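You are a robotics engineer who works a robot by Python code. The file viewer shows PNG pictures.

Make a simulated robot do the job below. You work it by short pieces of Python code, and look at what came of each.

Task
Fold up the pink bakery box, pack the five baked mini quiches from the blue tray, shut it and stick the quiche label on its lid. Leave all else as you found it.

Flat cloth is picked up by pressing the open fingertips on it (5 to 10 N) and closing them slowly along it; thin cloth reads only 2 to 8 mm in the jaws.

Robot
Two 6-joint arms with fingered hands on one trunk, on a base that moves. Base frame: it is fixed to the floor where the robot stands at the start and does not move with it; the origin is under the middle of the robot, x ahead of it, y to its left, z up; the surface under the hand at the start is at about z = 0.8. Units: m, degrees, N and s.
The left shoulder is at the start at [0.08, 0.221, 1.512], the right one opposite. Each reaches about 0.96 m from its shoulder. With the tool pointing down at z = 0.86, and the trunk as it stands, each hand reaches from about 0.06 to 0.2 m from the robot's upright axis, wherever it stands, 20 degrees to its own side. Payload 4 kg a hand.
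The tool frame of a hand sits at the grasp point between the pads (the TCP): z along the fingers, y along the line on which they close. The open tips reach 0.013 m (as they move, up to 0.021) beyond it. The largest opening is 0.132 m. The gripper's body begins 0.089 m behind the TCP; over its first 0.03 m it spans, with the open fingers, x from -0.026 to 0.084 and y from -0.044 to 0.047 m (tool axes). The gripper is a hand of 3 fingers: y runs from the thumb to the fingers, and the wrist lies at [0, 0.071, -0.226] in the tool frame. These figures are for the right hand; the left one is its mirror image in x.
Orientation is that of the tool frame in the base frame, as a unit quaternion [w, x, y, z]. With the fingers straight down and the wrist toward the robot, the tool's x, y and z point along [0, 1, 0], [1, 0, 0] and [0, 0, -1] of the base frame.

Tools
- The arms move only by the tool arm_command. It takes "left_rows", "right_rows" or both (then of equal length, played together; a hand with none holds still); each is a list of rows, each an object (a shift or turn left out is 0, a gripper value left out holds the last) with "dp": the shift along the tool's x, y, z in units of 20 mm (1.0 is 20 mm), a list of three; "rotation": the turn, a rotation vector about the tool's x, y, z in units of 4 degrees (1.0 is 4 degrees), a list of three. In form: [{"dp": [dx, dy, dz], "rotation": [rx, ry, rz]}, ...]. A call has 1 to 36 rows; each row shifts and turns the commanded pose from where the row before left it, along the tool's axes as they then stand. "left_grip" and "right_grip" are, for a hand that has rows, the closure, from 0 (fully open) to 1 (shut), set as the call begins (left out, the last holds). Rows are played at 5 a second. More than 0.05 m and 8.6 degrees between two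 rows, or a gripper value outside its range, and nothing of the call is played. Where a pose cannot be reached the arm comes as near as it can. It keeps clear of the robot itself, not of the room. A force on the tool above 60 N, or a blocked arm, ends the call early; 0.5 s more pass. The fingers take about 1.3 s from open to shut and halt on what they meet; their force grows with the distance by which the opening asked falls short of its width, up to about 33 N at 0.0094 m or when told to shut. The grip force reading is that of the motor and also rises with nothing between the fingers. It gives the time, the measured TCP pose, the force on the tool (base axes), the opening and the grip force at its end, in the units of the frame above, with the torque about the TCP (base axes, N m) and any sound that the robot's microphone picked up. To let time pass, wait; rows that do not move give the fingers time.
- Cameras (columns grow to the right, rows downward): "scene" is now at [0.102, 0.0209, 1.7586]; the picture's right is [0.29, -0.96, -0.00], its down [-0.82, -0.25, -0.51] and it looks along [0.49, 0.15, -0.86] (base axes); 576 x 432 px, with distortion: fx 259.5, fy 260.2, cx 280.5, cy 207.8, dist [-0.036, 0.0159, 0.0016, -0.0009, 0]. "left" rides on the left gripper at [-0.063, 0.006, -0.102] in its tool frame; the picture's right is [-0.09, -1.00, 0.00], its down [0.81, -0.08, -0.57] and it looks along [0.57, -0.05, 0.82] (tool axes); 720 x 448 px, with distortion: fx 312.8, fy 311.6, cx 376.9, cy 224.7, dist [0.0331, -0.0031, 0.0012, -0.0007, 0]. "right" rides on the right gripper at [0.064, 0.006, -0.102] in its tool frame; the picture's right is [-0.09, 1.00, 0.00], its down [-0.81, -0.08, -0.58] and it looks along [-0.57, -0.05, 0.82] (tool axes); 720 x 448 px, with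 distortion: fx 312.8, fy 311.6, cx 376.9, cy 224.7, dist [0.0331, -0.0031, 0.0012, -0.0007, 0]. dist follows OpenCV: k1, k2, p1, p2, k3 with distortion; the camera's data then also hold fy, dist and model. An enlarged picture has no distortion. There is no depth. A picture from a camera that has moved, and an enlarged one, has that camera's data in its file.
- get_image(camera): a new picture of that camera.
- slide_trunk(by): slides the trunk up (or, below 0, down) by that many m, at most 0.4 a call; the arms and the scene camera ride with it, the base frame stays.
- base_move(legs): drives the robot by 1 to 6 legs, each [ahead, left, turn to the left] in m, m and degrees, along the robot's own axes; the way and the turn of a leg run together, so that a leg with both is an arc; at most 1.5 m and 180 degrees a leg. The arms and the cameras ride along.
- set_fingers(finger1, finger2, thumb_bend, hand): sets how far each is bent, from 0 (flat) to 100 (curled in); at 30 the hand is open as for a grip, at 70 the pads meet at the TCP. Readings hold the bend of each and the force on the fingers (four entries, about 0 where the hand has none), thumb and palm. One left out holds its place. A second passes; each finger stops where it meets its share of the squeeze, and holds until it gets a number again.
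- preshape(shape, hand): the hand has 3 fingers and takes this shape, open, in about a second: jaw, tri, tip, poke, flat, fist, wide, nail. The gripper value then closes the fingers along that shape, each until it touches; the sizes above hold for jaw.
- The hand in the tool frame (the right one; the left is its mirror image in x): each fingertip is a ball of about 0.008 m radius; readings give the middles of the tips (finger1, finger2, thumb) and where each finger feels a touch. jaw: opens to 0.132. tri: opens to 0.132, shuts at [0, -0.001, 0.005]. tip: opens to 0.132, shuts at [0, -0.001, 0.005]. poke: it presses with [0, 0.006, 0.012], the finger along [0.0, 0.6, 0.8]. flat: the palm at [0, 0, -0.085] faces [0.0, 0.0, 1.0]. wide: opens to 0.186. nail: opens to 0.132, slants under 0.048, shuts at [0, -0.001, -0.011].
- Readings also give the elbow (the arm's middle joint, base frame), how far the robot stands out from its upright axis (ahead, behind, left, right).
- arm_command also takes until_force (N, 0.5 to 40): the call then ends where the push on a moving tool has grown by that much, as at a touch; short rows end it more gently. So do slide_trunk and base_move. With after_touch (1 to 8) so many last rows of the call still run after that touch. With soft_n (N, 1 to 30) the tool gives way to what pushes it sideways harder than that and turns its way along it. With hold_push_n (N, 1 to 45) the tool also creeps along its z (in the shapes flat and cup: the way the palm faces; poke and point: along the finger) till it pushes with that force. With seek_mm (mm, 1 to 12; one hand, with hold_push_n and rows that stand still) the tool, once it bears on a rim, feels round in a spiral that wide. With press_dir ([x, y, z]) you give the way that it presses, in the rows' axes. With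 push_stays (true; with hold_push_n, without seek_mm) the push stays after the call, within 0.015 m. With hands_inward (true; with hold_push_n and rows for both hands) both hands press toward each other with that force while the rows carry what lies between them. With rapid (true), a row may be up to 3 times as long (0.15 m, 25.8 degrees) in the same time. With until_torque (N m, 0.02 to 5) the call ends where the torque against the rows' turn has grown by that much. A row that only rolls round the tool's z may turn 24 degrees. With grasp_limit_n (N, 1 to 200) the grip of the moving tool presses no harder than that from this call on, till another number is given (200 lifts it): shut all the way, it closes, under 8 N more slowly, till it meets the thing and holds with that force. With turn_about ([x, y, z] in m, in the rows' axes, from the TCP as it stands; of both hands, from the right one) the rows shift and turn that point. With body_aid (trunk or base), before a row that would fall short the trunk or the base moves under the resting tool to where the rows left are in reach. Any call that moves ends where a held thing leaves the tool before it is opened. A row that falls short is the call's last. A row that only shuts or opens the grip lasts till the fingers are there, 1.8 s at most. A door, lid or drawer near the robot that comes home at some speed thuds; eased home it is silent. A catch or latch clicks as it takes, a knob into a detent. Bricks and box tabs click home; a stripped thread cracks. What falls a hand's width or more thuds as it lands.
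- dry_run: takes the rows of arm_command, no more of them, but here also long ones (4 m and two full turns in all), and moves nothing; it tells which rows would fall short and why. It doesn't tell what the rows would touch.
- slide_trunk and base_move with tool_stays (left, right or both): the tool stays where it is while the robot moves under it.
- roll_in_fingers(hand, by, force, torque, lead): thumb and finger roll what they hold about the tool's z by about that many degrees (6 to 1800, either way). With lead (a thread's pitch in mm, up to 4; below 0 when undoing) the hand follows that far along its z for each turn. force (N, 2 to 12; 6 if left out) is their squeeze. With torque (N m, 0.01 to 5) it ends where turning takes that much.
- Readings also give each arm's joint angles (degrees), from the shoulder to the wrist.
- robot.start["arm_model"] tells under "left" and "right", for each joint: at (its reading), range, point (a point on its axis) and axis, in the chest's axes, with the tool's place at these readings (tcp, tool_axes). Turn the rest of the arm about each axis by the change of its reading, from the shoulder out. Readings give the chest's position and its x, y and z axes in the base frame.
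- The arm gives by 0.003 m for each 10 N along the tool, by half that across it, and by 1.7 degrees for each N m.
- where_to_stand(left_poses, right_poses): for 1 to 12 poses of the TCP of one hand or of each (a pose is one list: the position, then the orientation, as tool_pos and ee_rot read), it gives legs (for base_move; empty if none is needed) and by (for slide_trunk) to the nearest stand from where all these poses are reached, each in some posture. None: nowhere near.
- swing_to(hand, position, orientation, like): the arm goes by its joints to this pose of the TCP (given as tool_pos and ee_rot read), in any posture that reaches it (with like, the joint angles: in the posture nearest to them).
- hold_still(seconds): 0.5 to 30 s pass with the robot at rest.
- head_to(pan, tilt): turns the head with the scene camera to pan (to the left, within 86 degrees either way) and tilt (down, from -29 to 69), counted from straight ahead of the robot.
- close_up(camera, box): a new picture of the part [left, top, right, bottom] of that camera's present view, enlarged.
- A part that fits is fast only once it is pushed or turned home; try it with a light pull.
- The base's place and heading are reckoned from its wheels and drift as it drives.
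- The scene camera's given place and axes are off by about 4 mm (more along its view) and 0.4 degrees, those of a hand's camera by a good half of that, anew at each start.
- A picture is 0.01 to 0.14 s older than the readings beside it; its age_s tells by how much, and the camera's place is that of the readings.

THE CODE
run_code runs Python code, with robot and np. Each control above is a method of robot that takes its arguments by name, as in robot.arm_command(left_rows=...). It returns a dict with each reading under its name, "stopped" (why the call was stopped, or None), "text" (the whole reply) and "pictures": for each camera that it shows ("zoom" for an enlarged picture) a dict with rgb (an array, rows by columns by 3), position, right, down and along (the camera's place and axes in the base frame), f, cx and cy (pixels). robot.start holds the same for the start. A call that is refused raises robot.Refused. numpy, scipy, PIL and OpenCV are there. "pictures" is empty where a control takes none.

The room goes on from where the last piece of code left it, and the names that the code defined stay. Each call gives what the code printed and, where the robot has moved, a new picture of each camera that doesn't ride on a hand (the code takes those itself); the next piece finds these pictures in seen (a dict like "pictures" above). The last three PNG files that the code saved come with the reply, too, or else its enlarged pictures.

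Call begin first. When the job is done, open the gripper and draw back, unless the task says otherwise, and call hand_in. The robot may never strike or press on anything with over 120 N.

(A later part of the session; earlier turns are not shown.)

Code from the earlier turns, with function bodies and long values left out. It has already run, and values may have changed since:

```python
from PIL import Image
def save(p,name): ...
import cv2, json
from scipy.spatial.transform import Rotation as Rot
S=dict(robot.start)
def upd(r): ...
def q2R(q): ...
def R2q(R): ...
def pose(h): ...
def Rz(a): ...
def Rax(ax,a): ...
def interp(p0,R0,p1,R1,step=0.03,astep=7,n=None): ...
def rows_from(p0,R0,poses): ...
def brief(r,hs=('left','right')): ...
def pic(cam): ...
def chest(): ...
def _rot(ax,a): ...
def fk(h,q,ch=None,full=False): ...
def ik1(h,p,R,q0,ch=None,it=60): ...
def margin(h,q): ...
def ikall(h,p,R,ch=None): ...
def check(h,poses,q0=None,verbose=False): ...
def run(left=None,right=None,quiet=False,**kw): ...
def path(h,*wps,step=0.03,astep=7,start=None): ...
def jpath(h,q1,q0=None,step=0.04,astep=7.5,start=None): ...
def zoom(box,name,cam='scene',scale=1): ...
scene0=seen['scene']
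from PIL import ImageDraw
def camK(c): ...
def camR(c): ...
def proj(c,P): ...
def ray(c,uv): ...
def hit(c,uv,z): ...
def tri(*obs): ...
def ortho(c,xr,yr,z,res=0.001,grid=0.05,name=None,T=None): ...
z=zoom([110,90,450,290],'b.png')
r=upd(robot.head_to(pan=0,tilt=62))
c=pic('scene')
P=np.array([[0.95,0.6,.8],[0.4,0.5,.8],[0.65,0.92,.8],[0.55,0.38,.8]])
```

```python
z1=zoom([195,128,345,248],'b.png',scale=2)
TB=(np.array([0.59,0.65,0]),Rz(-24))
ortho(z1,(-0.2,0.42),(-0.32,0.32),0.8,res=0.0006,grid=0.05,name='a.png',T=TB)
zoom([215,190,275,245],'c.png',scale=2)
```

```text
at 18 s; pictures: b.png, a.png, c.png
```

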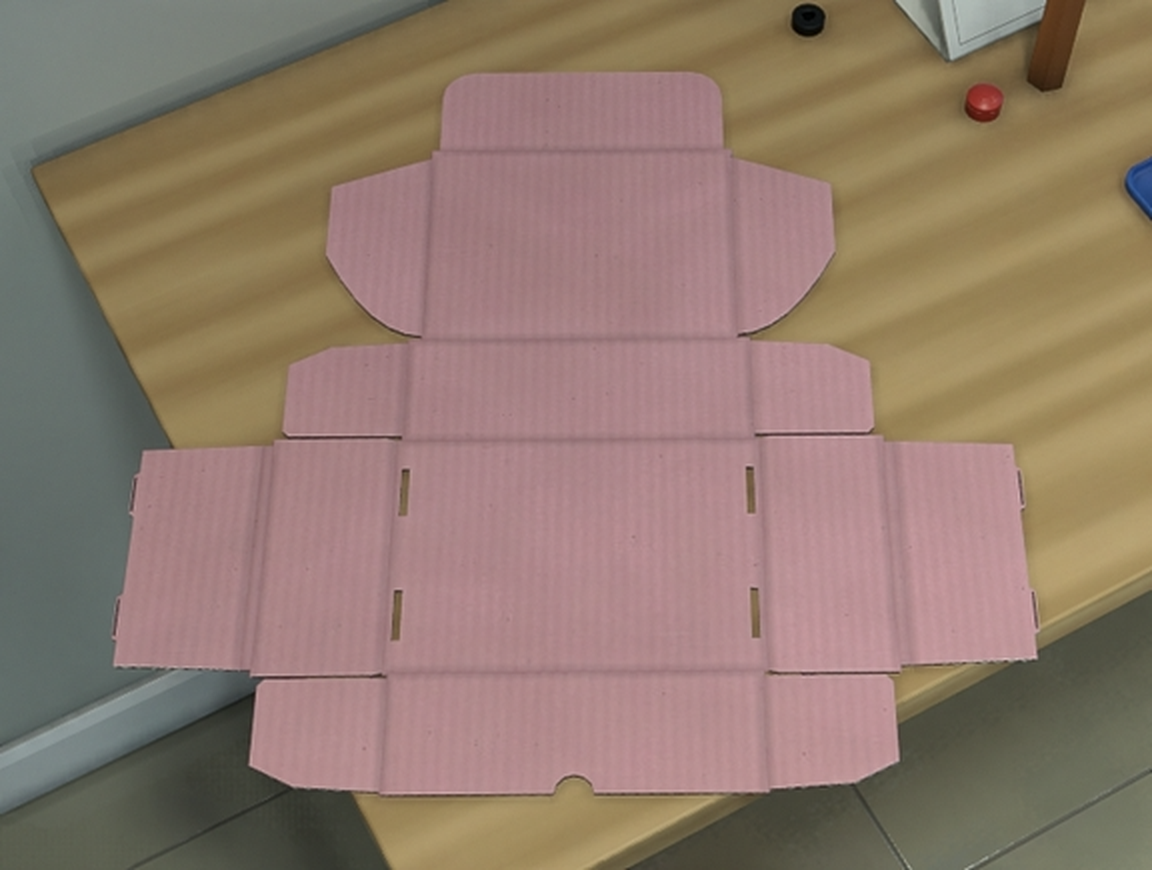

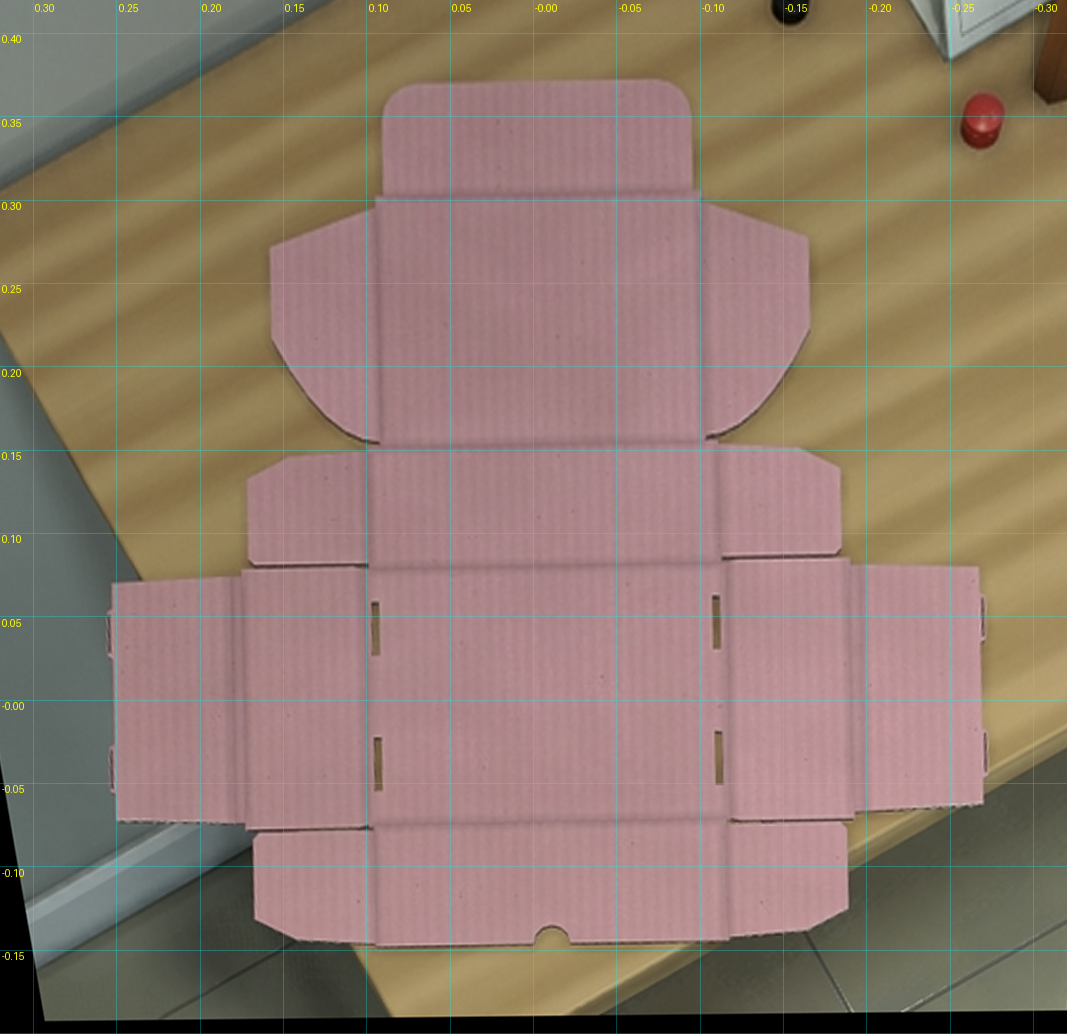

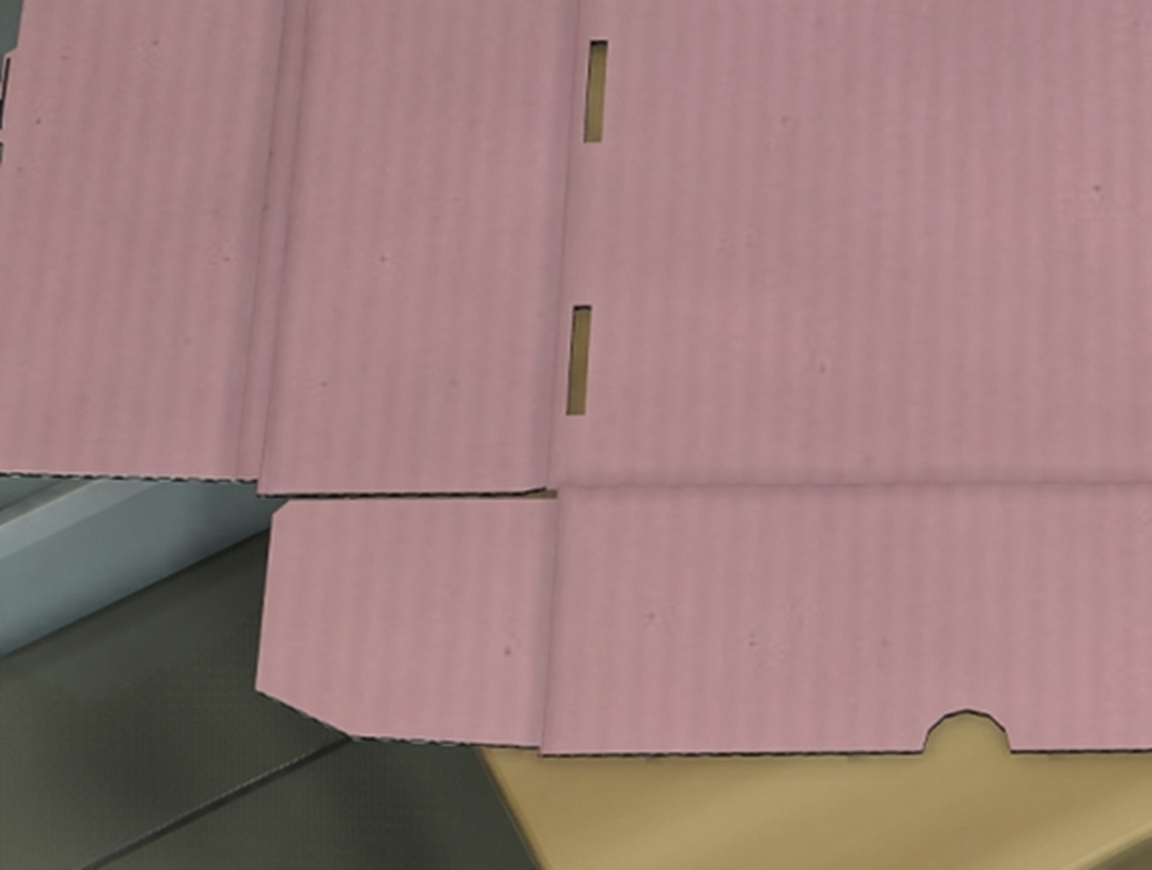

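```python
BO=TB[0]+TB[1]@np.array([0.004,-0.008,0]); BO[2]=0.8; BR=Rz(-22.8)
def W(p): return BO+BR@np.array(p,float)
def Bp(p): return BR.T@(np.array(p,float)-BO)
def ori(z,y):
    z=np.array(z,float); z/=np.linalg.norm(z); y=np.array(y,float); y=y-z*(y@z); y/=np.linalg.norm(y)
    return BR@np.array([np.cross(y,z),y,z]).T
print(Bp(chest()[0]), Bp(c['position']))
for zz,yy in (([0,1,0],[1,0,0.3]),([0,1,0],[-1,0,-0.3])):
  for p in ([-0.2,0.0,0.45],[-0.1,0.0,0.4]):
    print(zz,yy,p,[np.round(s).astype(int).tolist() for s in ikall('right',W(p),ori(zz,yy))])
```

```text
[-0.6207 -0.0371  0.712 ] [-0.5243 -0.0386  0.9553]
[0, 1, 0] [1, 0, 0.3] [-0.2, 0.0, 0.45] []
[0, 1, 0] [1, 0, 0.3] [-0.1, 0.0, 0.4] []
[0, 1, 0] [-1, 0, -0.3] [-0.2, 0.0, 0.45] [[-7, -13, 0, 125, -97, 44, 7]]
[0, 1, 0] [-1, 0, -0.3] [-0.1, 0.0, 0.4] [[-6, 0, 0, 103, -88, 45, -5]]
at 18 s; pictures: none, as the robot has not moved
```

```python
Rv=ori([0,1,0],[-1,0,-0.55]); pv=W([-0.2,0.03,0.45])
q=ikall('right',pv,Rv); print(q)
P=jpath('right',q[0]); print(np.array([Bp(p) for p,R in P])[::3])
r=run(right=P)
def handzoom(h,rad=0.16,off=-0.08):
    c=pic('scene'); p,R=pose(h); ctr=p+R[:,2]*off; uv=proj(c,ctr); s=c['f']*rad/np.linalg.norm(ctr-c['position'])
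    return robot.close_up(camera='scene',box=[int(uv[0]-s*1.33),int(uv[1]-s),int(uv[0]+s*1.33),int(uv[1]+s)])['pictures']['zoom']
def toolview(z,h,res=0.0004,x=0.0,yr=(-0.13,0.13),zr=(-0.3,0.04)):
    p,R=pose(h)
    # rows: tool y (down = +), columns: tool z
    ys=np.arange(yr[0],yr[1],res); zs=np.arange(zr[0],zr[1],res)
    Y,Z=np.meshgrid(ys,zs,indexing='ij'); P=np.stack([np.full_like(Y,x),Y,Z],-1)@R.T+p
    uv=np.nan_to_num(proj(z,P),nan=-10).astype(np.float32)
    I=Image.fromarray(cv2.remap(np.ascontiguousarray(z['rgb']),uv[...,0],uv[...,1],cv2.INTER_CUBIC)); D=ImageDraw.Draw(I,'RGBA')
    for y in np.arange(-0.2,0.2,0.02):
        v=(y-yr[0])/res; D.line([(0,v),(I.width,v)],fill=(0,255,255,60)); D.text((2,v),f"{y:.2f}",fill=(255,255,0,255))
    for zz in np.arange(-0.4,0.06,0.02):
        u=(zz-zr[0])/res; D.line([(u,0),(u,I.height)],fill=(0,255,255,60)); D.text((u+2,2),f"{zz:.2f}",fill=(255,255,0,255))
    return I
z=handzoom('right',0.15,-0.12); toolview(z,'right').save('a.png')
```

```text
[array([-13.1291, -12.1773,   0.    , 121.5877, -85.177 ,  38.832 , -13.9361]), array([-13.1104, -12.1712,   0.    , 121.5879,  94.8285, -38.8604, 166.0684])]
[[ 0.0105 -0.6441  0.3983]
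 [ 0.0357 -0.6223  0.4257]
 [ 0.0552 -0.5823  0.4609]
 [ 0.0674 -0.5224  0.4982]
 [ 0.0693 -0.4434  0.531 ]
 [ 0.0574 -0.3491  0.5529]
 [ 0.0287 -0.2465  0.5589]
 [-0.0186 -0.145   0.5461]
 [-0.0841 -0.0551  0.5146]
 [-0.1648  0.0132  0.4673]]
t=24.5 stopped=None
  right: p=[0.4221 0.7444 1.2525] q=[ 0.665 -0.525  0.475  0.235] F=[0.6, 0.4, 0.4] T=[0.02, 0.06, 0.03] w=0.1318 g=0.0 J=[-13.0, -11.8, 0.0, 122.1, -86.6, 38.9, -12.2]
at 24 s; pictures: scene, a.png
```

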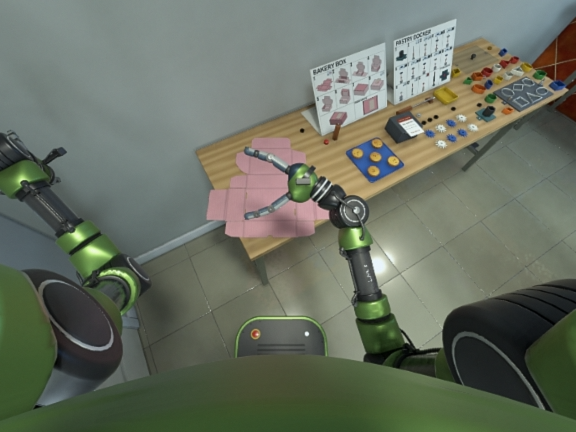

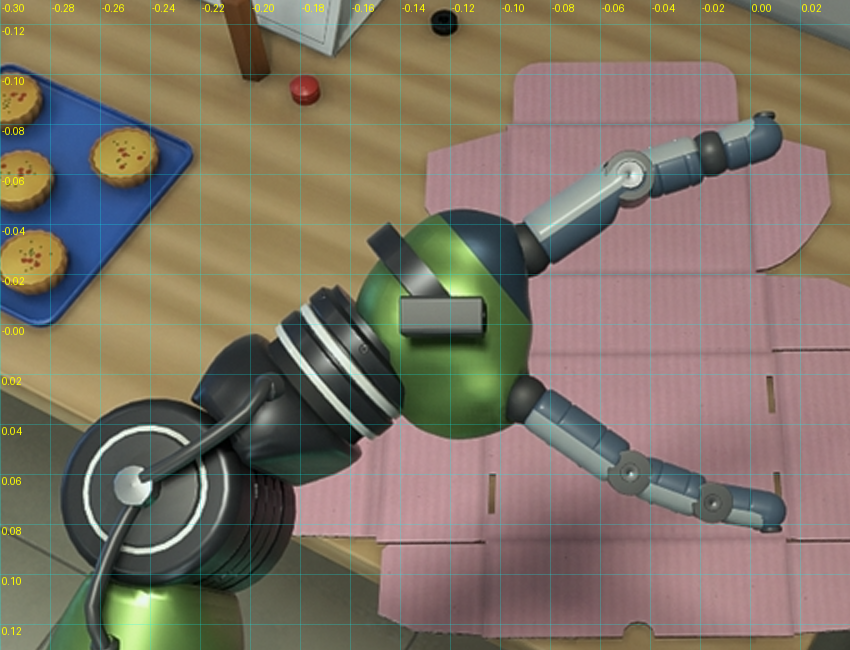

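```python
def still(n): return [{'dp':[0,0,0],'rotation':[0,0,0]} for _ in range(n)]
def grip(h,g,n=1,**kw):
    return upd(robot.arm_command(**{h+'_rows':still(n),h+'_grip':g},**kw))
def shape(h,s): return upd(robot.preshape(shape=s,hand=h))
ims=[]
def snap(lbl):
    z=handzoom('right',0.11,-0.05); I=toolview(z,'right',res=0.0004,yr=(-0.11,0.11),zr=(-0.12,0.04)); ImageDraw.Draw(I).text((30,20),lbl,fill=(255,0,0)); ims.append(I)
    print(lbl,S['right_width'],S['right_bend'],S['right_fingertips'])
grip('right',1.0); snap('jaw shut')
shape('right','nail'); snap('nail open'); grip('right',0.66); snap('nail .66'); grip('right',0.8); snap('nail .8'); grip('right',1.0); snap('nail 1')
shape('right','poke'); snap('poke'); shape('right','flat'); snap('flat'); shape('right','fist'); snap('fist'); shape('right','wide'); snap('wide')
def sheet(ims,name):
    Wd=sum(i.width for i in ims); I=Image.new('RGB',(Wd,max(i.height for i in ims))); x=0
    for i in ims: I.paste(i,(x,0)); x+=i.width
    I.save(name)
sheet(ims[:3],'a.png'); sheet(ims[3:6],'b.png'); sheet(ims[6:],'c.png')
```

```text
jaw shut 0.0 [72.0, 72.0, 70.0] [[0.0126, 0.0044, 0.0038], [-0.0125, 0.0033, 0.0053], [-0.0001, -0.0025, 0.0029]]
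nail open 0.1307 [34.0, 34.0, 31.0] [[0.012, 0.0668, 0.0081], [-0.0126, 0.0657, 0.0074], [0.0002, -0.0702, 0.0061]]
nail .66 0.0437 [60.0, 60.0, 48.0] [[0.0117, 0.0304, -0.0114], [-0.0121, 0.0297, -0.01], [-0.0003, -0.0317, -0.0119]]
nail .8 0.026 [67.0, 67.0, 48.0] [[0.0122, 0.0207, -0.0105], [-0.0125, 0.021, -0.0113], [0.0004, -0.0215, -0.0117]]
nail 1 0.0 [78.0, 78.0, 63.0] [[0.012, 0.0007, -0.0136], [-0.0125, 0.0017, -0.014], [-0.0005, 0.0004, -0.016]]
poke 0.0 [74.0, 75.0, 72.0] [[0.0119, 0.0129, -0.021], [-0.0127, 0.0128, -0.0198], [-0.0004, 0.026, -0.0114]]
flat 0.0 [62.0, 63.0, 0.0] [[0.0116, 0.0137, 0.0151], [-0.012, 0.0128, 0.0142], [0.0006, 0.0212, 0.0019]]
fist 0.0 [100.0, 100.0, 70.0] [[0.0118, -0.0362, -0.0758], [-0.0121, -0.0362, -0.0748], [0.0004, 0.0028, 0.0056]]
wide 0.0581 [100.0, 100.0, 17.0] [[0.0121, -0.0538, -0.0545], [-0.0121, -0.0538, -0.0535], [-0.0007, -0.0612, 0.01]]
at 42 s; pictures: scene, a.png, b.png, c.png
```

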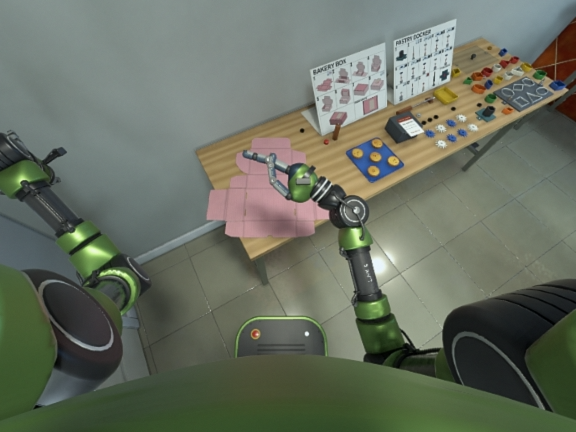

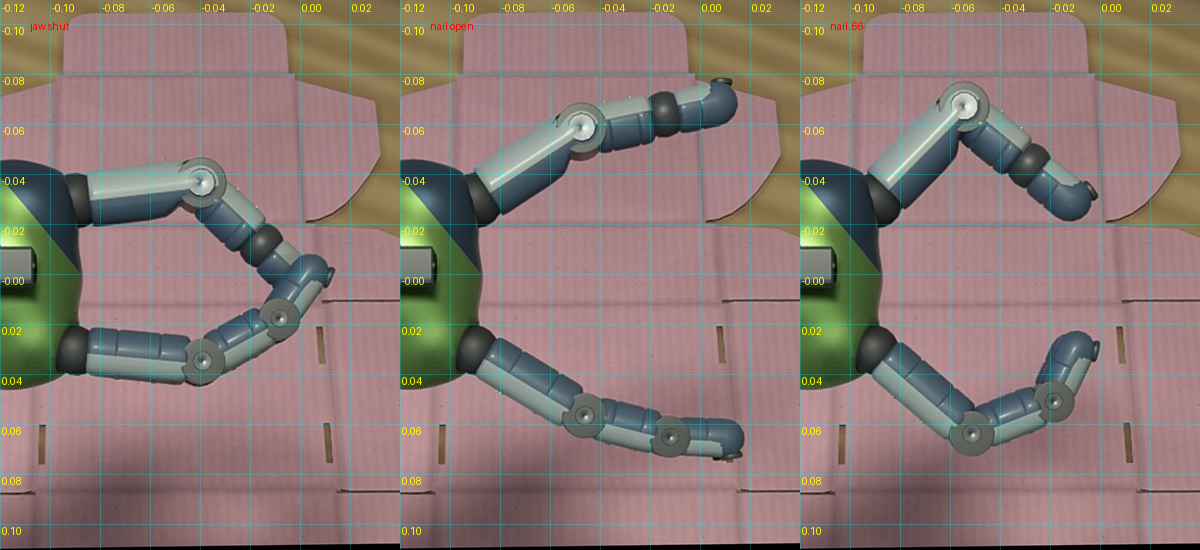

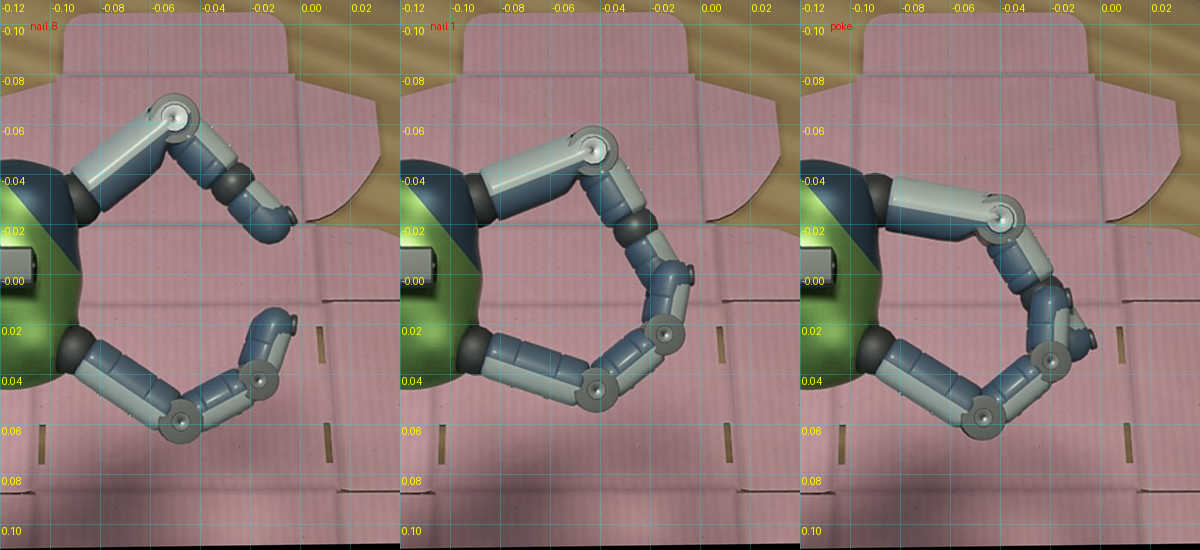

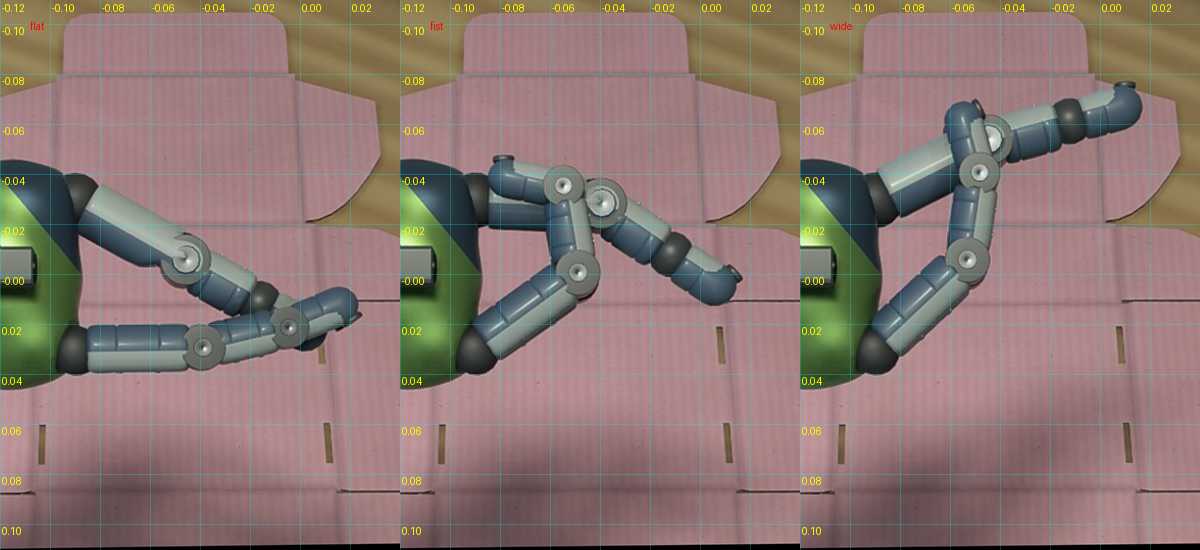

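```python
r=upd(robot.hold_still(seconds=1)); print(r['text'])
```

```text
clock: 45.3
left_tool_pos: [0.7822, 1.263, 1.1905]
left_ee_rot: [0.299, 0.476, 0.698, 0.444]
left_wrist_force: [-0.2, 0.4, 0.8]
left_mean force: [0.09, -0.02, -0.04]
left_torque: [-0.02, 0.04, -0.01]
left_width: 0.1321
left_grip_force: 0.1
left_shape: jaw
left_bend: [30.0, 30.0, 30.0]
left_finger forces: [0.0, 0.1, 0.1, 0.0, 0.0, 0.1]
left_fingertips: [[-0.0121, 0.074, 0.0045], [0.0119, 0.0742, 0.0051], [0.0004, -0.0752, 0.0037]]
left_joint angles: [44.5, 24.2, 0.0, 101.1, -0.5, -100.5, 0.2]
left_elbow: [0.3353, 1.0874, 1.1858]
right_tool_pos: [0.4222, 0.7443, 1.2526]
right_ee_rot: [0.666, -0.525, 0.475, 0.235]
right_wrist_force: [-0.7, 0.7, 0.6]
right_mean force: [0.1, -0.06, 0.11]
right_torque: [-0.03, 0.0, -0.03]
right_width: 0.0581
right_grip_force: 0.1
right_shape: wide
right_bend: [100.0, 100.0, 21.0]
right_finger forces: [0.0, 0.0, 0.0, 0.1, 0.0, 0.1]
right_fingertips: [[0.0124, -0.0601, -0.0541], [-0.0119, -0.0602, -0.0546], [-0.0002, -0.068, 0.008]]
right_joint angles: [-13.0, -11.8, 0.0, 122.1, -86.6, 38.9, -12.2]
right_elbow: [-0.0513, 0.6189, 1.1408]
trunk travel left (down, up): [-0.765, 0.075]
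robot x, y, heading: [-0.0012, 0.8478, -23.1]
stands out: [0.6, 0.29, 0.735, 0.305]
chest position: [0.0039, 0.8475, 1.5125]
chest axes: [[0.9182, -0.3961, -0.0018], [0.3961, 0.9182, -0.0011], [0.0021, 0.0003, 1.0]]
head pan, tilt: [-0.1, 62.0]
at 46 s; pictures: scene
```

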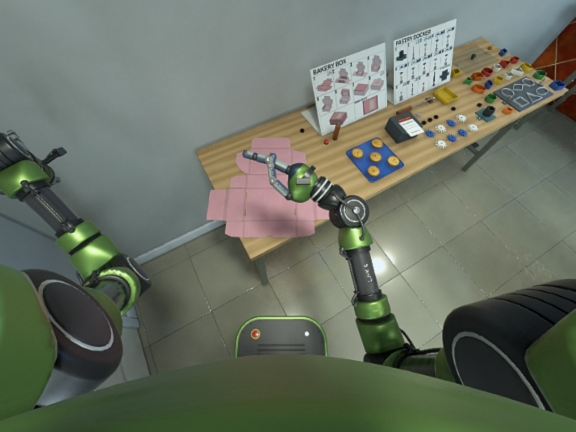

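```python
def fing(h,**kw):
    r=upd(robot.set_fingers(hand=h,**kw)); print(r[h+'_bend'],r[h+'_fingertips'],r[h+'_finger forces'],r['stopped']); return r
ims=[]
fing('right',thumb_bend=70); snap('1')
fing('right',finger1=30,finger2=30); snap('2')
upd(robot.hold_still(seconds=1)); snap('3')
sheet(ims,'a.png')
```

```text
[10.0, 11.0, 70.0] [[0.0119, 0.0948, -0.0067], [-0.0122, 0.0943, -0.0065], [-0.0002, -0.0084, 0.0042]] [0.0, 0.0, 0.0, 0.1, 0.1, 0.0] None
1 0.0902 [10.0, 11.0, 70.0] [[0.0119, 0.0948, -0.0067], [-0.0122, 0.0943, -0.0065], [-0.0002, -0.0084, 0.0042]]
[30.0, 30.0, 70.0] [[0.0125, 0.0739, 0.0052], [-0.0118, 0.0735, 0.0047], [-0.0002, -0.0084, 0.0042]] [0.0, 0.1, 0.0, 0.0, 0.1, 0.0] None
2 0.0693 [30.0, 30.0, 70.0] [[0.0125, 0.0739, 0.0052], [-0.0118, 0.0735, 0.0047], [-0.0002, -0.0084, 0.0042]]
3 0.0693 [30.0, 30.0, 70.0] [[0.0125, 0.0739, 0.0052], [-0.0118, 0.0735, 0.0047], [-0.0002, -0.0084, 0.0042]]
at 51 s; pictures: scene, a.png
```

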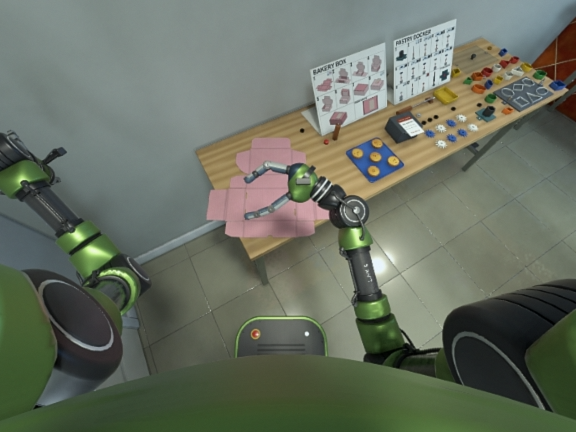

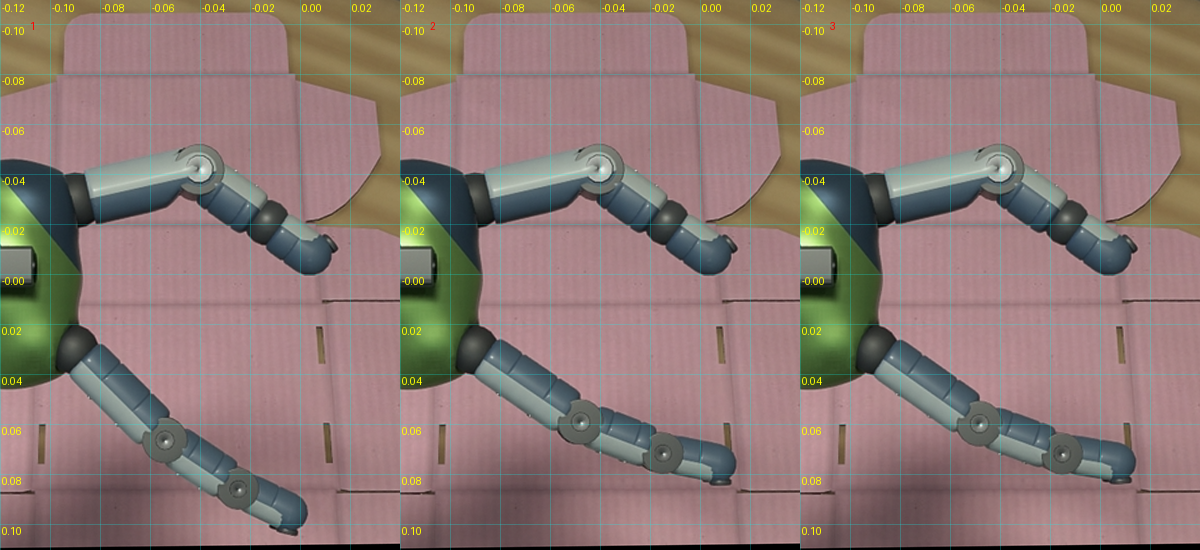

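```python
ims=[]
shape('right','jaw')
for b in (0,15,45,60):
    fing('right',finger1=b,finger2=b,thumb_bend=b)
    if b==0: snap('0')
shape('right','jaw'); shape('right','wide'); snap('wide')
shape('right','jaw'); shape('right','poke'); snap('poke')
shape('right','jaw'); print(S['right_bend']); shape('right','flat'); snap('flat')
shape('right','jaw'); print(S['right_bend']); shape('right','tip'); grip('right',0.9); snap('tip .9')
grip('right',0); shape('right','jaw'); grip('right',0.9); snap('jaw .9')
grip('right',0)
sheet(ims[:3],'a.png'); sheet(ims[3:6],'b.png')
```

```text
[0.0, 0.0, 1.0] [[0.0116, 0.1027, -0.0129], [-0.0119, 0.1034, -0.0129], [0.0005, -0.104, -0.015]] [0.0, 0.0, 0.0, 0.0, 0.0, 0.0] None
0 0.1929 [0.0, 0.0, 1.0] [[0.0116, 0.1027, -0.0129], [-0.0119, 0.1034, -0.0129], [0.0005, -0.104, -0.015]]
[15.0, 14.0, 3.0] [[0.0116, 0.09, -0.0023], [-0.0127, 0.0901, -0.0026], [0.0003, -0.0915, -0.0043]] [0.0, 0.0, 0.0, 0.0, 0.0, 0.0] None
[43.0, 44.0, 44.0] [[0.0118, 0.0534, 0.0056], [-0.012, 0.0514, 0.0061], [0.0005, -0.0514, 0.0045]] [0.1, 0.0, 0.0, 0.0, 0.0, 0.1] None
[60.0, 60.0, 60.0] [[0.0122, 0.0251, 0.0043], [-0.012, 0.0248, 0.005], [-0.0001, -0.026, 0.004]] [0.0, 0.0, 0.0, 0.0, 0.1, 0.0] None
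wide 0.1859 [2.0, 3.0, 13.0] [[0.0115, 0.1011, -0.011], [-0.0119, 0.1004, -0.0121], [0.0007, -0.1016, -0.0141]]
poke 0.0 [74.0, 74.0, 73.0] [[0.0118, 0.014, -0.0205], [-0.0113, 0.0139, -0.0207], [0.0003, 0.026, -0.0134]]
[31.0, 32.0, 31.0]
flat 0.0001 [56.0, 56.0, 0.0] [[0.0127, 0.0231, 0.0158], [-0.0126, 0.0229, 0.015], [0.0, 0.0208, 0.0024]]
[31.0, 32.0, 30.0]
tip .9 0.0124 [66.0, 66.0, 66.0] [[0.0115, 0.015, 0.0051], [-0.0124, 0.0151, 0.0049], [0.0, -0.0151, 0.0044]]
jaw .9 0.0126 [68.0, 68.0, 67.0] [[0.0121, 0.0121, 0.0042], [-0.012, 0.0117, 0.0044], [0.0004, -0.0124, 0.0027]]
at 72 s; pictures: scene, a.png, b.png
```

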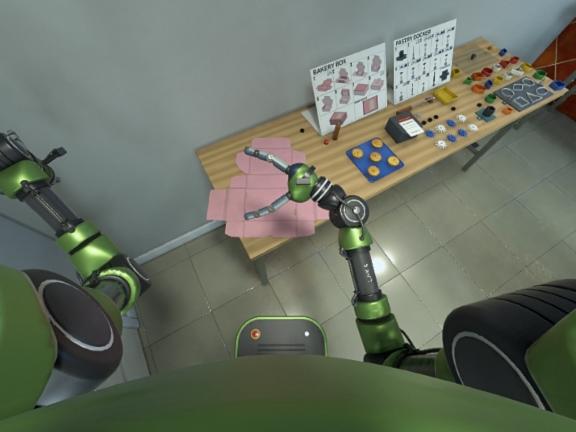

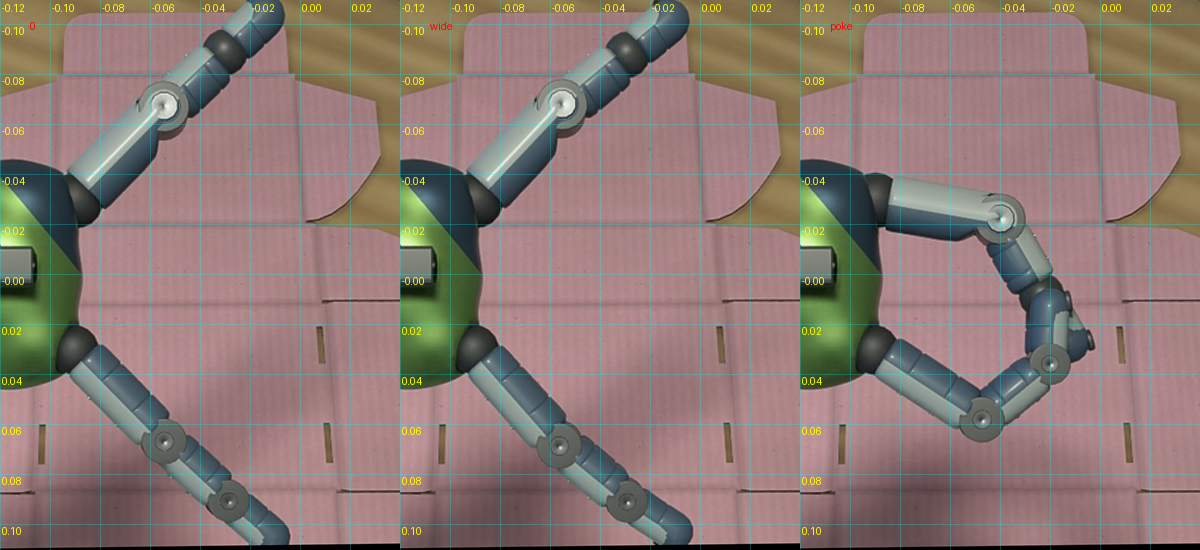

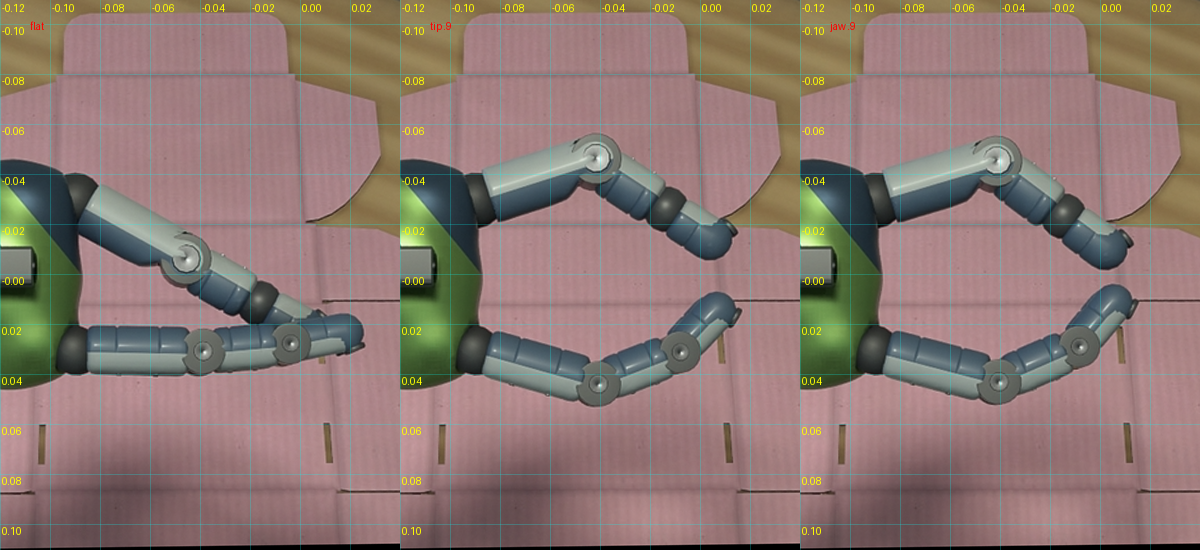

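```python
r=upd(robot.base_move(legs=[[0.09,0.03,0]])); print(r['stopped'],r['robot x, y, heading'])
r=upd(robot.slide_trunk(by=-0.08)); print(Bp(chest()[0]))
def sols(h,p,R): return [np.round(s).astype(int).tolist() for s in ikall(h,W(p),R)]
print(S['right_joint angles'],S['left_joint angles'])
for zz,yy in (([0,0,-1],[0,-1,0]),([0,0.3,-1],[0,-1,0]),([0,0,-1],[-1,-1,0]),([0,0,-1],[-1,0,0])):
    for p in ([0,-0.05,0.01],[0,-0.05,0.15]):
        print('R',zz,yy,p,sols('right',p,ori(zz,yy)))
for zz,yy in (([0.27,0,-1],[-1,0,0]),([0,0,-1],[-1,1,0]),([0,0,-1],[0,1,0]),([0,-1,0],[0,0,1]),([0,-1,0],[0,0,-1]),([0,-1,0],[-1,0,0])):
    for p in ([-0.13,0.05,0.01],[-0.05,0.05,0.1]):
        print('L',zz,yy,p,sols('left',p,ori(zz,yy)))
```

```text
None [0.0921, 0.8394, -23.2]
[-0.5322 -0.0073  0.6339]
[-13.1, -11.8, 0.0, 121.7, -85.9, 38.9, -13.1] [44.5, 24.0, 0.0, 101.2, -0.5, -100.4, 0.2]
R [0, 0, -1] [0, -1, 0] [0, -0.05, 0.01] [[-14, 15, 0, 74, 39, -80, 100], [-14, 15, 0, 74, -141, 80, -80]]
R [0, 0, -1] [0, -1, 0] [0, -0.05, 0.15] [[-14, 16, 0, 96, 39, -98, 114], [-14, 16, 0, 96, -141, 98, -66]]
R [0, 0.3, -1] [0, -1, 0] [0, -0.05, 0.01] [[-6, 14, 0, 70, 57, -82, 88], [-6, 14, 0, 70, -123, 82, -92]]
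R [0, 0.3, -1] [0, -1, 0] [0, -0.05, 0.15] [[-6, 13, 0, 94, 57, -95, 108], [-6, 13, 0, 94, -123, 95, -72]]
R [0, 0, -1] [-1, -1, 0] [0, -0.05, 0.01] [[-18, 8, 0, 83, 21, -56, 146], [-18, 8, 0, 83, -159, 56, -34]]
R [0, 0, -1] [-1, -1, 0] [0, -0.05, 0.15] [[-18, 10, 0, 104, 18, -78, 155], [-18, 10, 0, 104, -162, 78, -25]]
R [0, 0, -1] [-1, 0, 0] [0, -0.05, 0.01] [[-25, 7, 0, 84, -19, -55, -149], [-25, 7, 0, 84, 161, 55, 31]]
R [0, 0, -1] [-1, 0, 0] [0, -0.05, 0.15] [[-25, 10, 0, 104, -16, -77, -157], [-25, 10, 0, 104, 164, 77, 23]]
L [0.27, 0, -1] [-1, 0, 0] [-0.13, 0.05, 0.01] [[-39, -19, 0, 105, -44, -48, -122], [-39, -19, 0, 105, 136, 48, 58]]
L [0.27, 0, -1] [-1, 0, 0] [-0.05, 0.05, 0.1] [[-30, -9, 0, 112, -30, -56, -144], [-30, -9, 0, 112, 150, 56, 36]]
L [0, 0, -1] [-1, 1, 0] [-0.13, 0.05, 0.01] [[-22, -13, 0, 105, 18, -56, 152], [-22, -13, 0, 105, -162, 56, -28]]
L [0, 0, -1] [-1, 1, 0] [-0.05, 0.05, 0.1] [[-17, -1, 0, 108, 18, -72, 152], [-17, 0, 0, 108, -162, 72, -28]]
L [0, 0, -1] [0, 1, 0] [-0.13, 0.05, 0.01] [[-15, -7, 0, 99, 39, -82, 104], [-15, -7, 0, 99, -141, 82, -76]]
L [0, 0, -1] [0, 1, 0] [-0.05, 0.05, 0.1] [[-12, 6, 0, 100, 39, -95, 110], [-12, 6, 0, 100, -141, 95, -70]]
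L [0, -1, 0] [0, 0, 1] [-0.13, 0.05, 0.01] [[12, 0, 0, 65, 49, -82, -116], [12, 0, 0, 65, -131, 82, 64]]
L [0, -1, 0] [0, 0, 1] [-0.05, 0.05, 0.1] [[9, 6, 0, 74, 49, -91, -103], [9, 6, 0, 74, -131, 91, 77]]
L [0, -1, 0] [0, 0, -1] [-0.13, 0.05, 0.01] []
L [0, -1, 0] [0, 0, -1] [-0.05, 0.05, 0.1] []
L [0, -1, 0] [-1, 0, 0] [-0.13, 0.05, 0.01] [[15, -2, 0, 52, 107, -70, 137], [15, -2, 0, 52, -73, 70, -43]]
L [0, -1, 0] [-1, 0, 0] [-0.05, 0.05, 0.1] [[11, 0, 0, 69, 101, -63, 156], [11, 0, 0, 69, -79, 63, -24]]
at 75 s; pictures: scene
```

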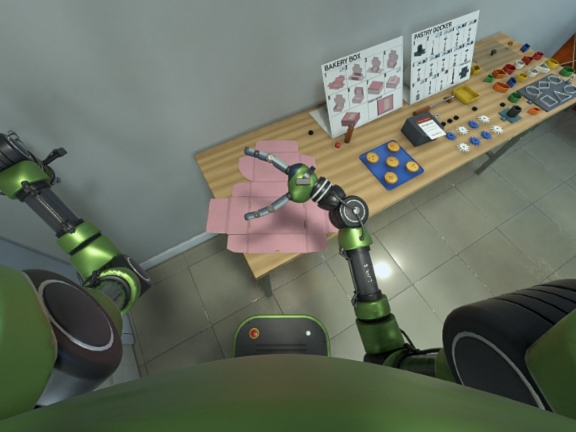

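```python
def go(h,p,R=None,like=None,**kw):
    "joint-space move to a pose given in box axes"
    R=pose(h)[1] if R is None else R
    q0=np.array(S[h+'_joint angles']); ss=ikall(h,W(p),R); q,e=ik1(h,W(p),R,q0)
    if e<1e-3: ss.append(q)
    ref=q0 if like is None else np.array(like)
    q=min(ss,key=lambda s:np.abs(s-ref).sum())
    P=jpath(h,q)
    # blend the end to the exact pose
    dp=W(p)-P[-1][0]; rv=Rot.from_matrix(R@P[-1][1].T).as_rotvec(); n=len(P)
    P=[(pp+dp*(i+1)/n,Rot.from_rotvec(rv*(i+1)/n).as_matrix()@RR) for i,(pp,RR) in enumerate(P)]
    return P
def show(P,k=3):
    print(np.array([Bp(p) for p,R in P])[::-1][::k][::-1])
def st(h):
    p,R=pose(h); print(h,'B',Bp(p),'z',BR.T@R[:,2],'y',BR.T@R[:,1],'F',BR.T@np.array(S[h+'_wrist_force']),'w',S[h+'_width'],'J',S[h+'_joint angles'],'ff',S[h+'_finger forces'])
RH=ori([0,0.1,-1],[0,-1,0])
P=go('right',[0.12,-0.27,0.15],RH); show(P)
r=run(right=P,right_grip=0.8); st('right')
z1=zoom([190,130,350,262],'b.png',scale=2)
ortho(z1,(-0.2,0.42),(-0.32,0.32),0.0,res=0.0006,grid=0.05,name='a.png',T=(BO,BR))
```

```text
[[-0.0504  0.0481  0.298 ]
 [ 0.003   0.0117  0.2346]
 [ 0.05   -0.0446  0.1866]
 [ 0.0867 -0.1145  0.1567]
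 [ 0.1106 -0.1916  0.1449]
 [ 0.12   -0.27    0.15  ]]
t=80.0 stopped=None
  right: p=[0.5958 0.3445 0.9489] q=[-0.049  0.978 -0.2    0.009] F=[-0.4, 0.1, 0.2] T=[-0.03, -0.02, -0.01] w=0.025 g=0.1 J=[12.8, 34.9, 0.0, 64.9, -133.3, 106.0, -92.0]
right B [ 0.1199 -0.2713  0.1489] z [-0.0015  0.0996 -0.995 ] y [-0.0056 -0.995  -0.0995] F [-0.4075 -0.0628  0.2   ] w 0.025 J [12.8, 34.9, 0.0, 64.9, -133.3, 106.0, -92.0] ff [0.0, 0.0, 0.0, 0.0, 0.0, 0.1]
at 80 s; pictures: scene, b.png, a.png
```

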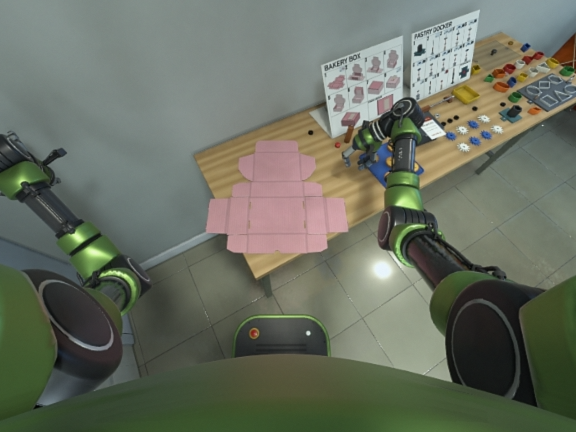

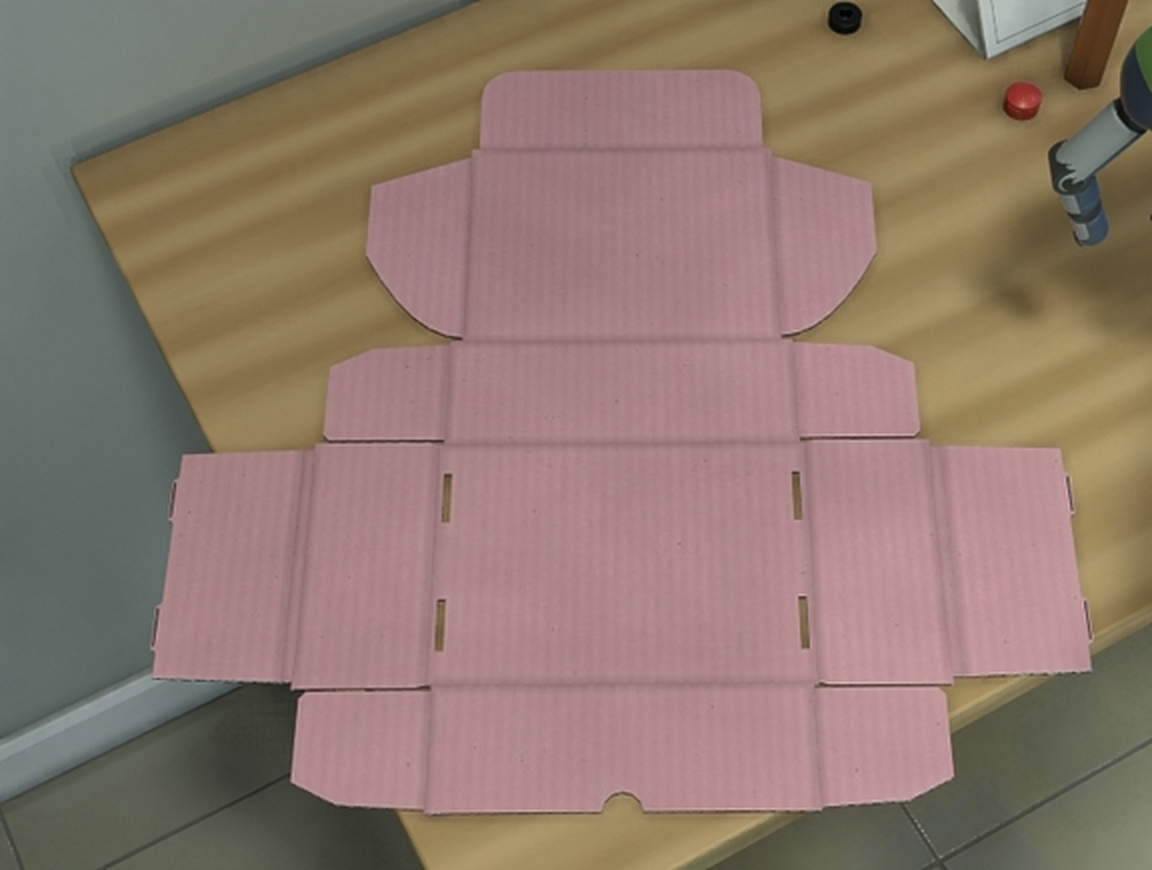

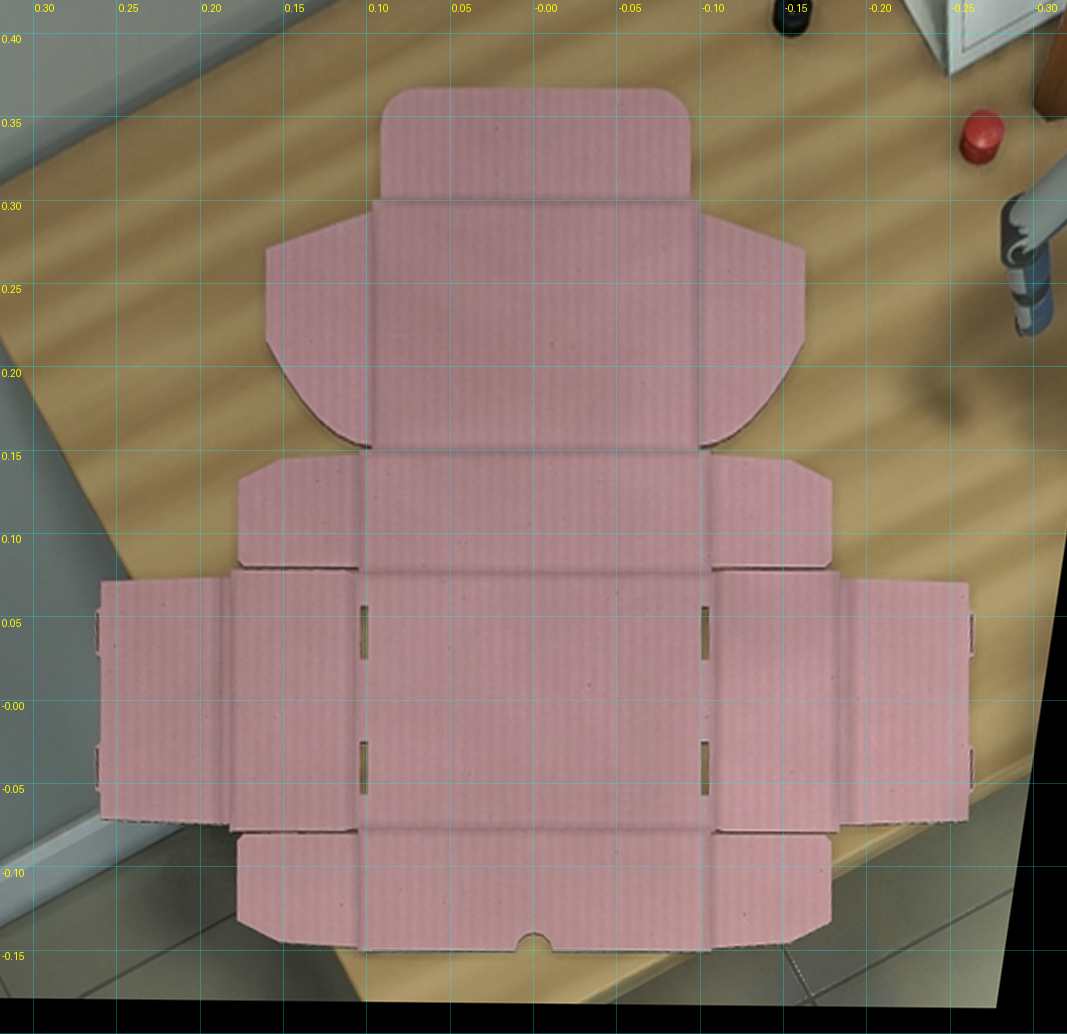

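```python
def lin(h,p,R=None,step=0.03,astep=7,**kw):
    P=path(h,(W(p),R),step=step,astep=astep)
    e,m,q=check(h,P)
    if e>2e-3: raise Exception(f'unreachable {e} {m} {q}')
    return run(**{h:P},quiet=True,**kw)
def tips(h):
    p,R=pose(h); return np.array([Bp(p+R@np.array(t)) for t in S[h+'_fingertips']])
RV=ori([0,0,-1],[0,-1,0])
lin('right',[0.12,-0.25,0.04],RV)
r=lin('right',[0.12,-0.25,-0.005],RV,step=0.002,until_force=2.0); print(r['stopped']); st('right'); print(tips('right'))
r=upd(robot.hold_still(seconds=0.6)); print(r['right_mean force']); print(r['text'])
```

```text
stopped in row 15 (right hand): the force on the tool changed by as much as was asked; the commanded pose now lies on the row's line, as far along as the tool got
right B [ 0.1213 -0.2504  0.0157] z [ 0.  0. -1.] y [ 0.0035 -1.      0.    ] F [0.6066 0.3634 0.6   ] w 0.0251 J [8.5, 37.2, 0.0, 39.4, -140.4, 85.5, -105.6] ff [0.0, 0.0, 0.0, 0.0, 0.6, 0.0]
[[ 0.1329 -0.2721  0.0104]
 [ 0.1095 -0.2716  0.011 ]
 [ 0.1218 -0.2284  0.0126]]
[-0.08, 0.02, 0.31]
clock: 85.4
left_tool_pos: [0.8752, 1.2541, 1.1132]
left_ee_rot: [0.298, 0.476, 0.698, 0.445]
left_wrist_force: [0.4, -0.7, 0.1]
left_mean force: [0.29, -0.33, 0.06]
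left_torque: [-0.02, 0.02, -0.04]
left_width: 0.1321
left_grip_force: 0.0
left_shape: jaw
left_bend: [30.0, 30.0, 30.0]
left_finger forces: [0.1, 0.0, 0.0, 0.0, 0.1, 0.0]
left_fingertips: [[-0.0121, 0.074, 0.0045], [0.0119, 0.0742, 0.0051], [0.0004, -0.0752, 0.0037]]
left_joint angles: [44.7, 23.9, 0.0, 101.4, -0.4, -100.4, 0.1]
left_elbow: [0.4291, 1.08, 1.1072]
right_tool_pos: [0.6051, 0.3635, 0.8154]
right_ee_rot: [0.0, 0.981, -0.196, 0.0]
right_wrist_force: [-0.3, 0.3, -0.3]
right_mean force: [-0.08, 0.02, 0.31]
right_torque: [-0.01, 0.0, -0.01]
right_width: 0.0283
right_grip_force: 0.2
right_shape: jaw
right_bend: [62.0, 62.0, 61.0]
right_finger forces: [0.0, 0.0, 0.0, 0.0, 0.0, 0.1]
right_fingertips: [[0.0115, 0.0217, 0.0053], [-0.0119, 0.0211, 0.0047], [-0.0003, -0.0236, 0.0038]]
right_joint angles: [8.5, 37.2, 0.0, 39.4, -140.4, 85.5, -105.6]
right_elbow: [0.3015, 0.4675, 1.157]
trunk travel left (down, up): [-0.687, 0.153]
robot x, y, heading: [0.0921, 0.8394, -23.2]
stands out: [0.746, 0.29, 0.735, 0.367]
chest position: [0.0978, 0.8381, 1.4342]
chest axes: [[0.9184, -0.3957, -0.003], [0.3957, 0.9184, -0.0007], [0.003, -0.0005, 1.0]]
head pan, tilt: [-0.1, 62.0]
at 85 s; pictures: scene
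```

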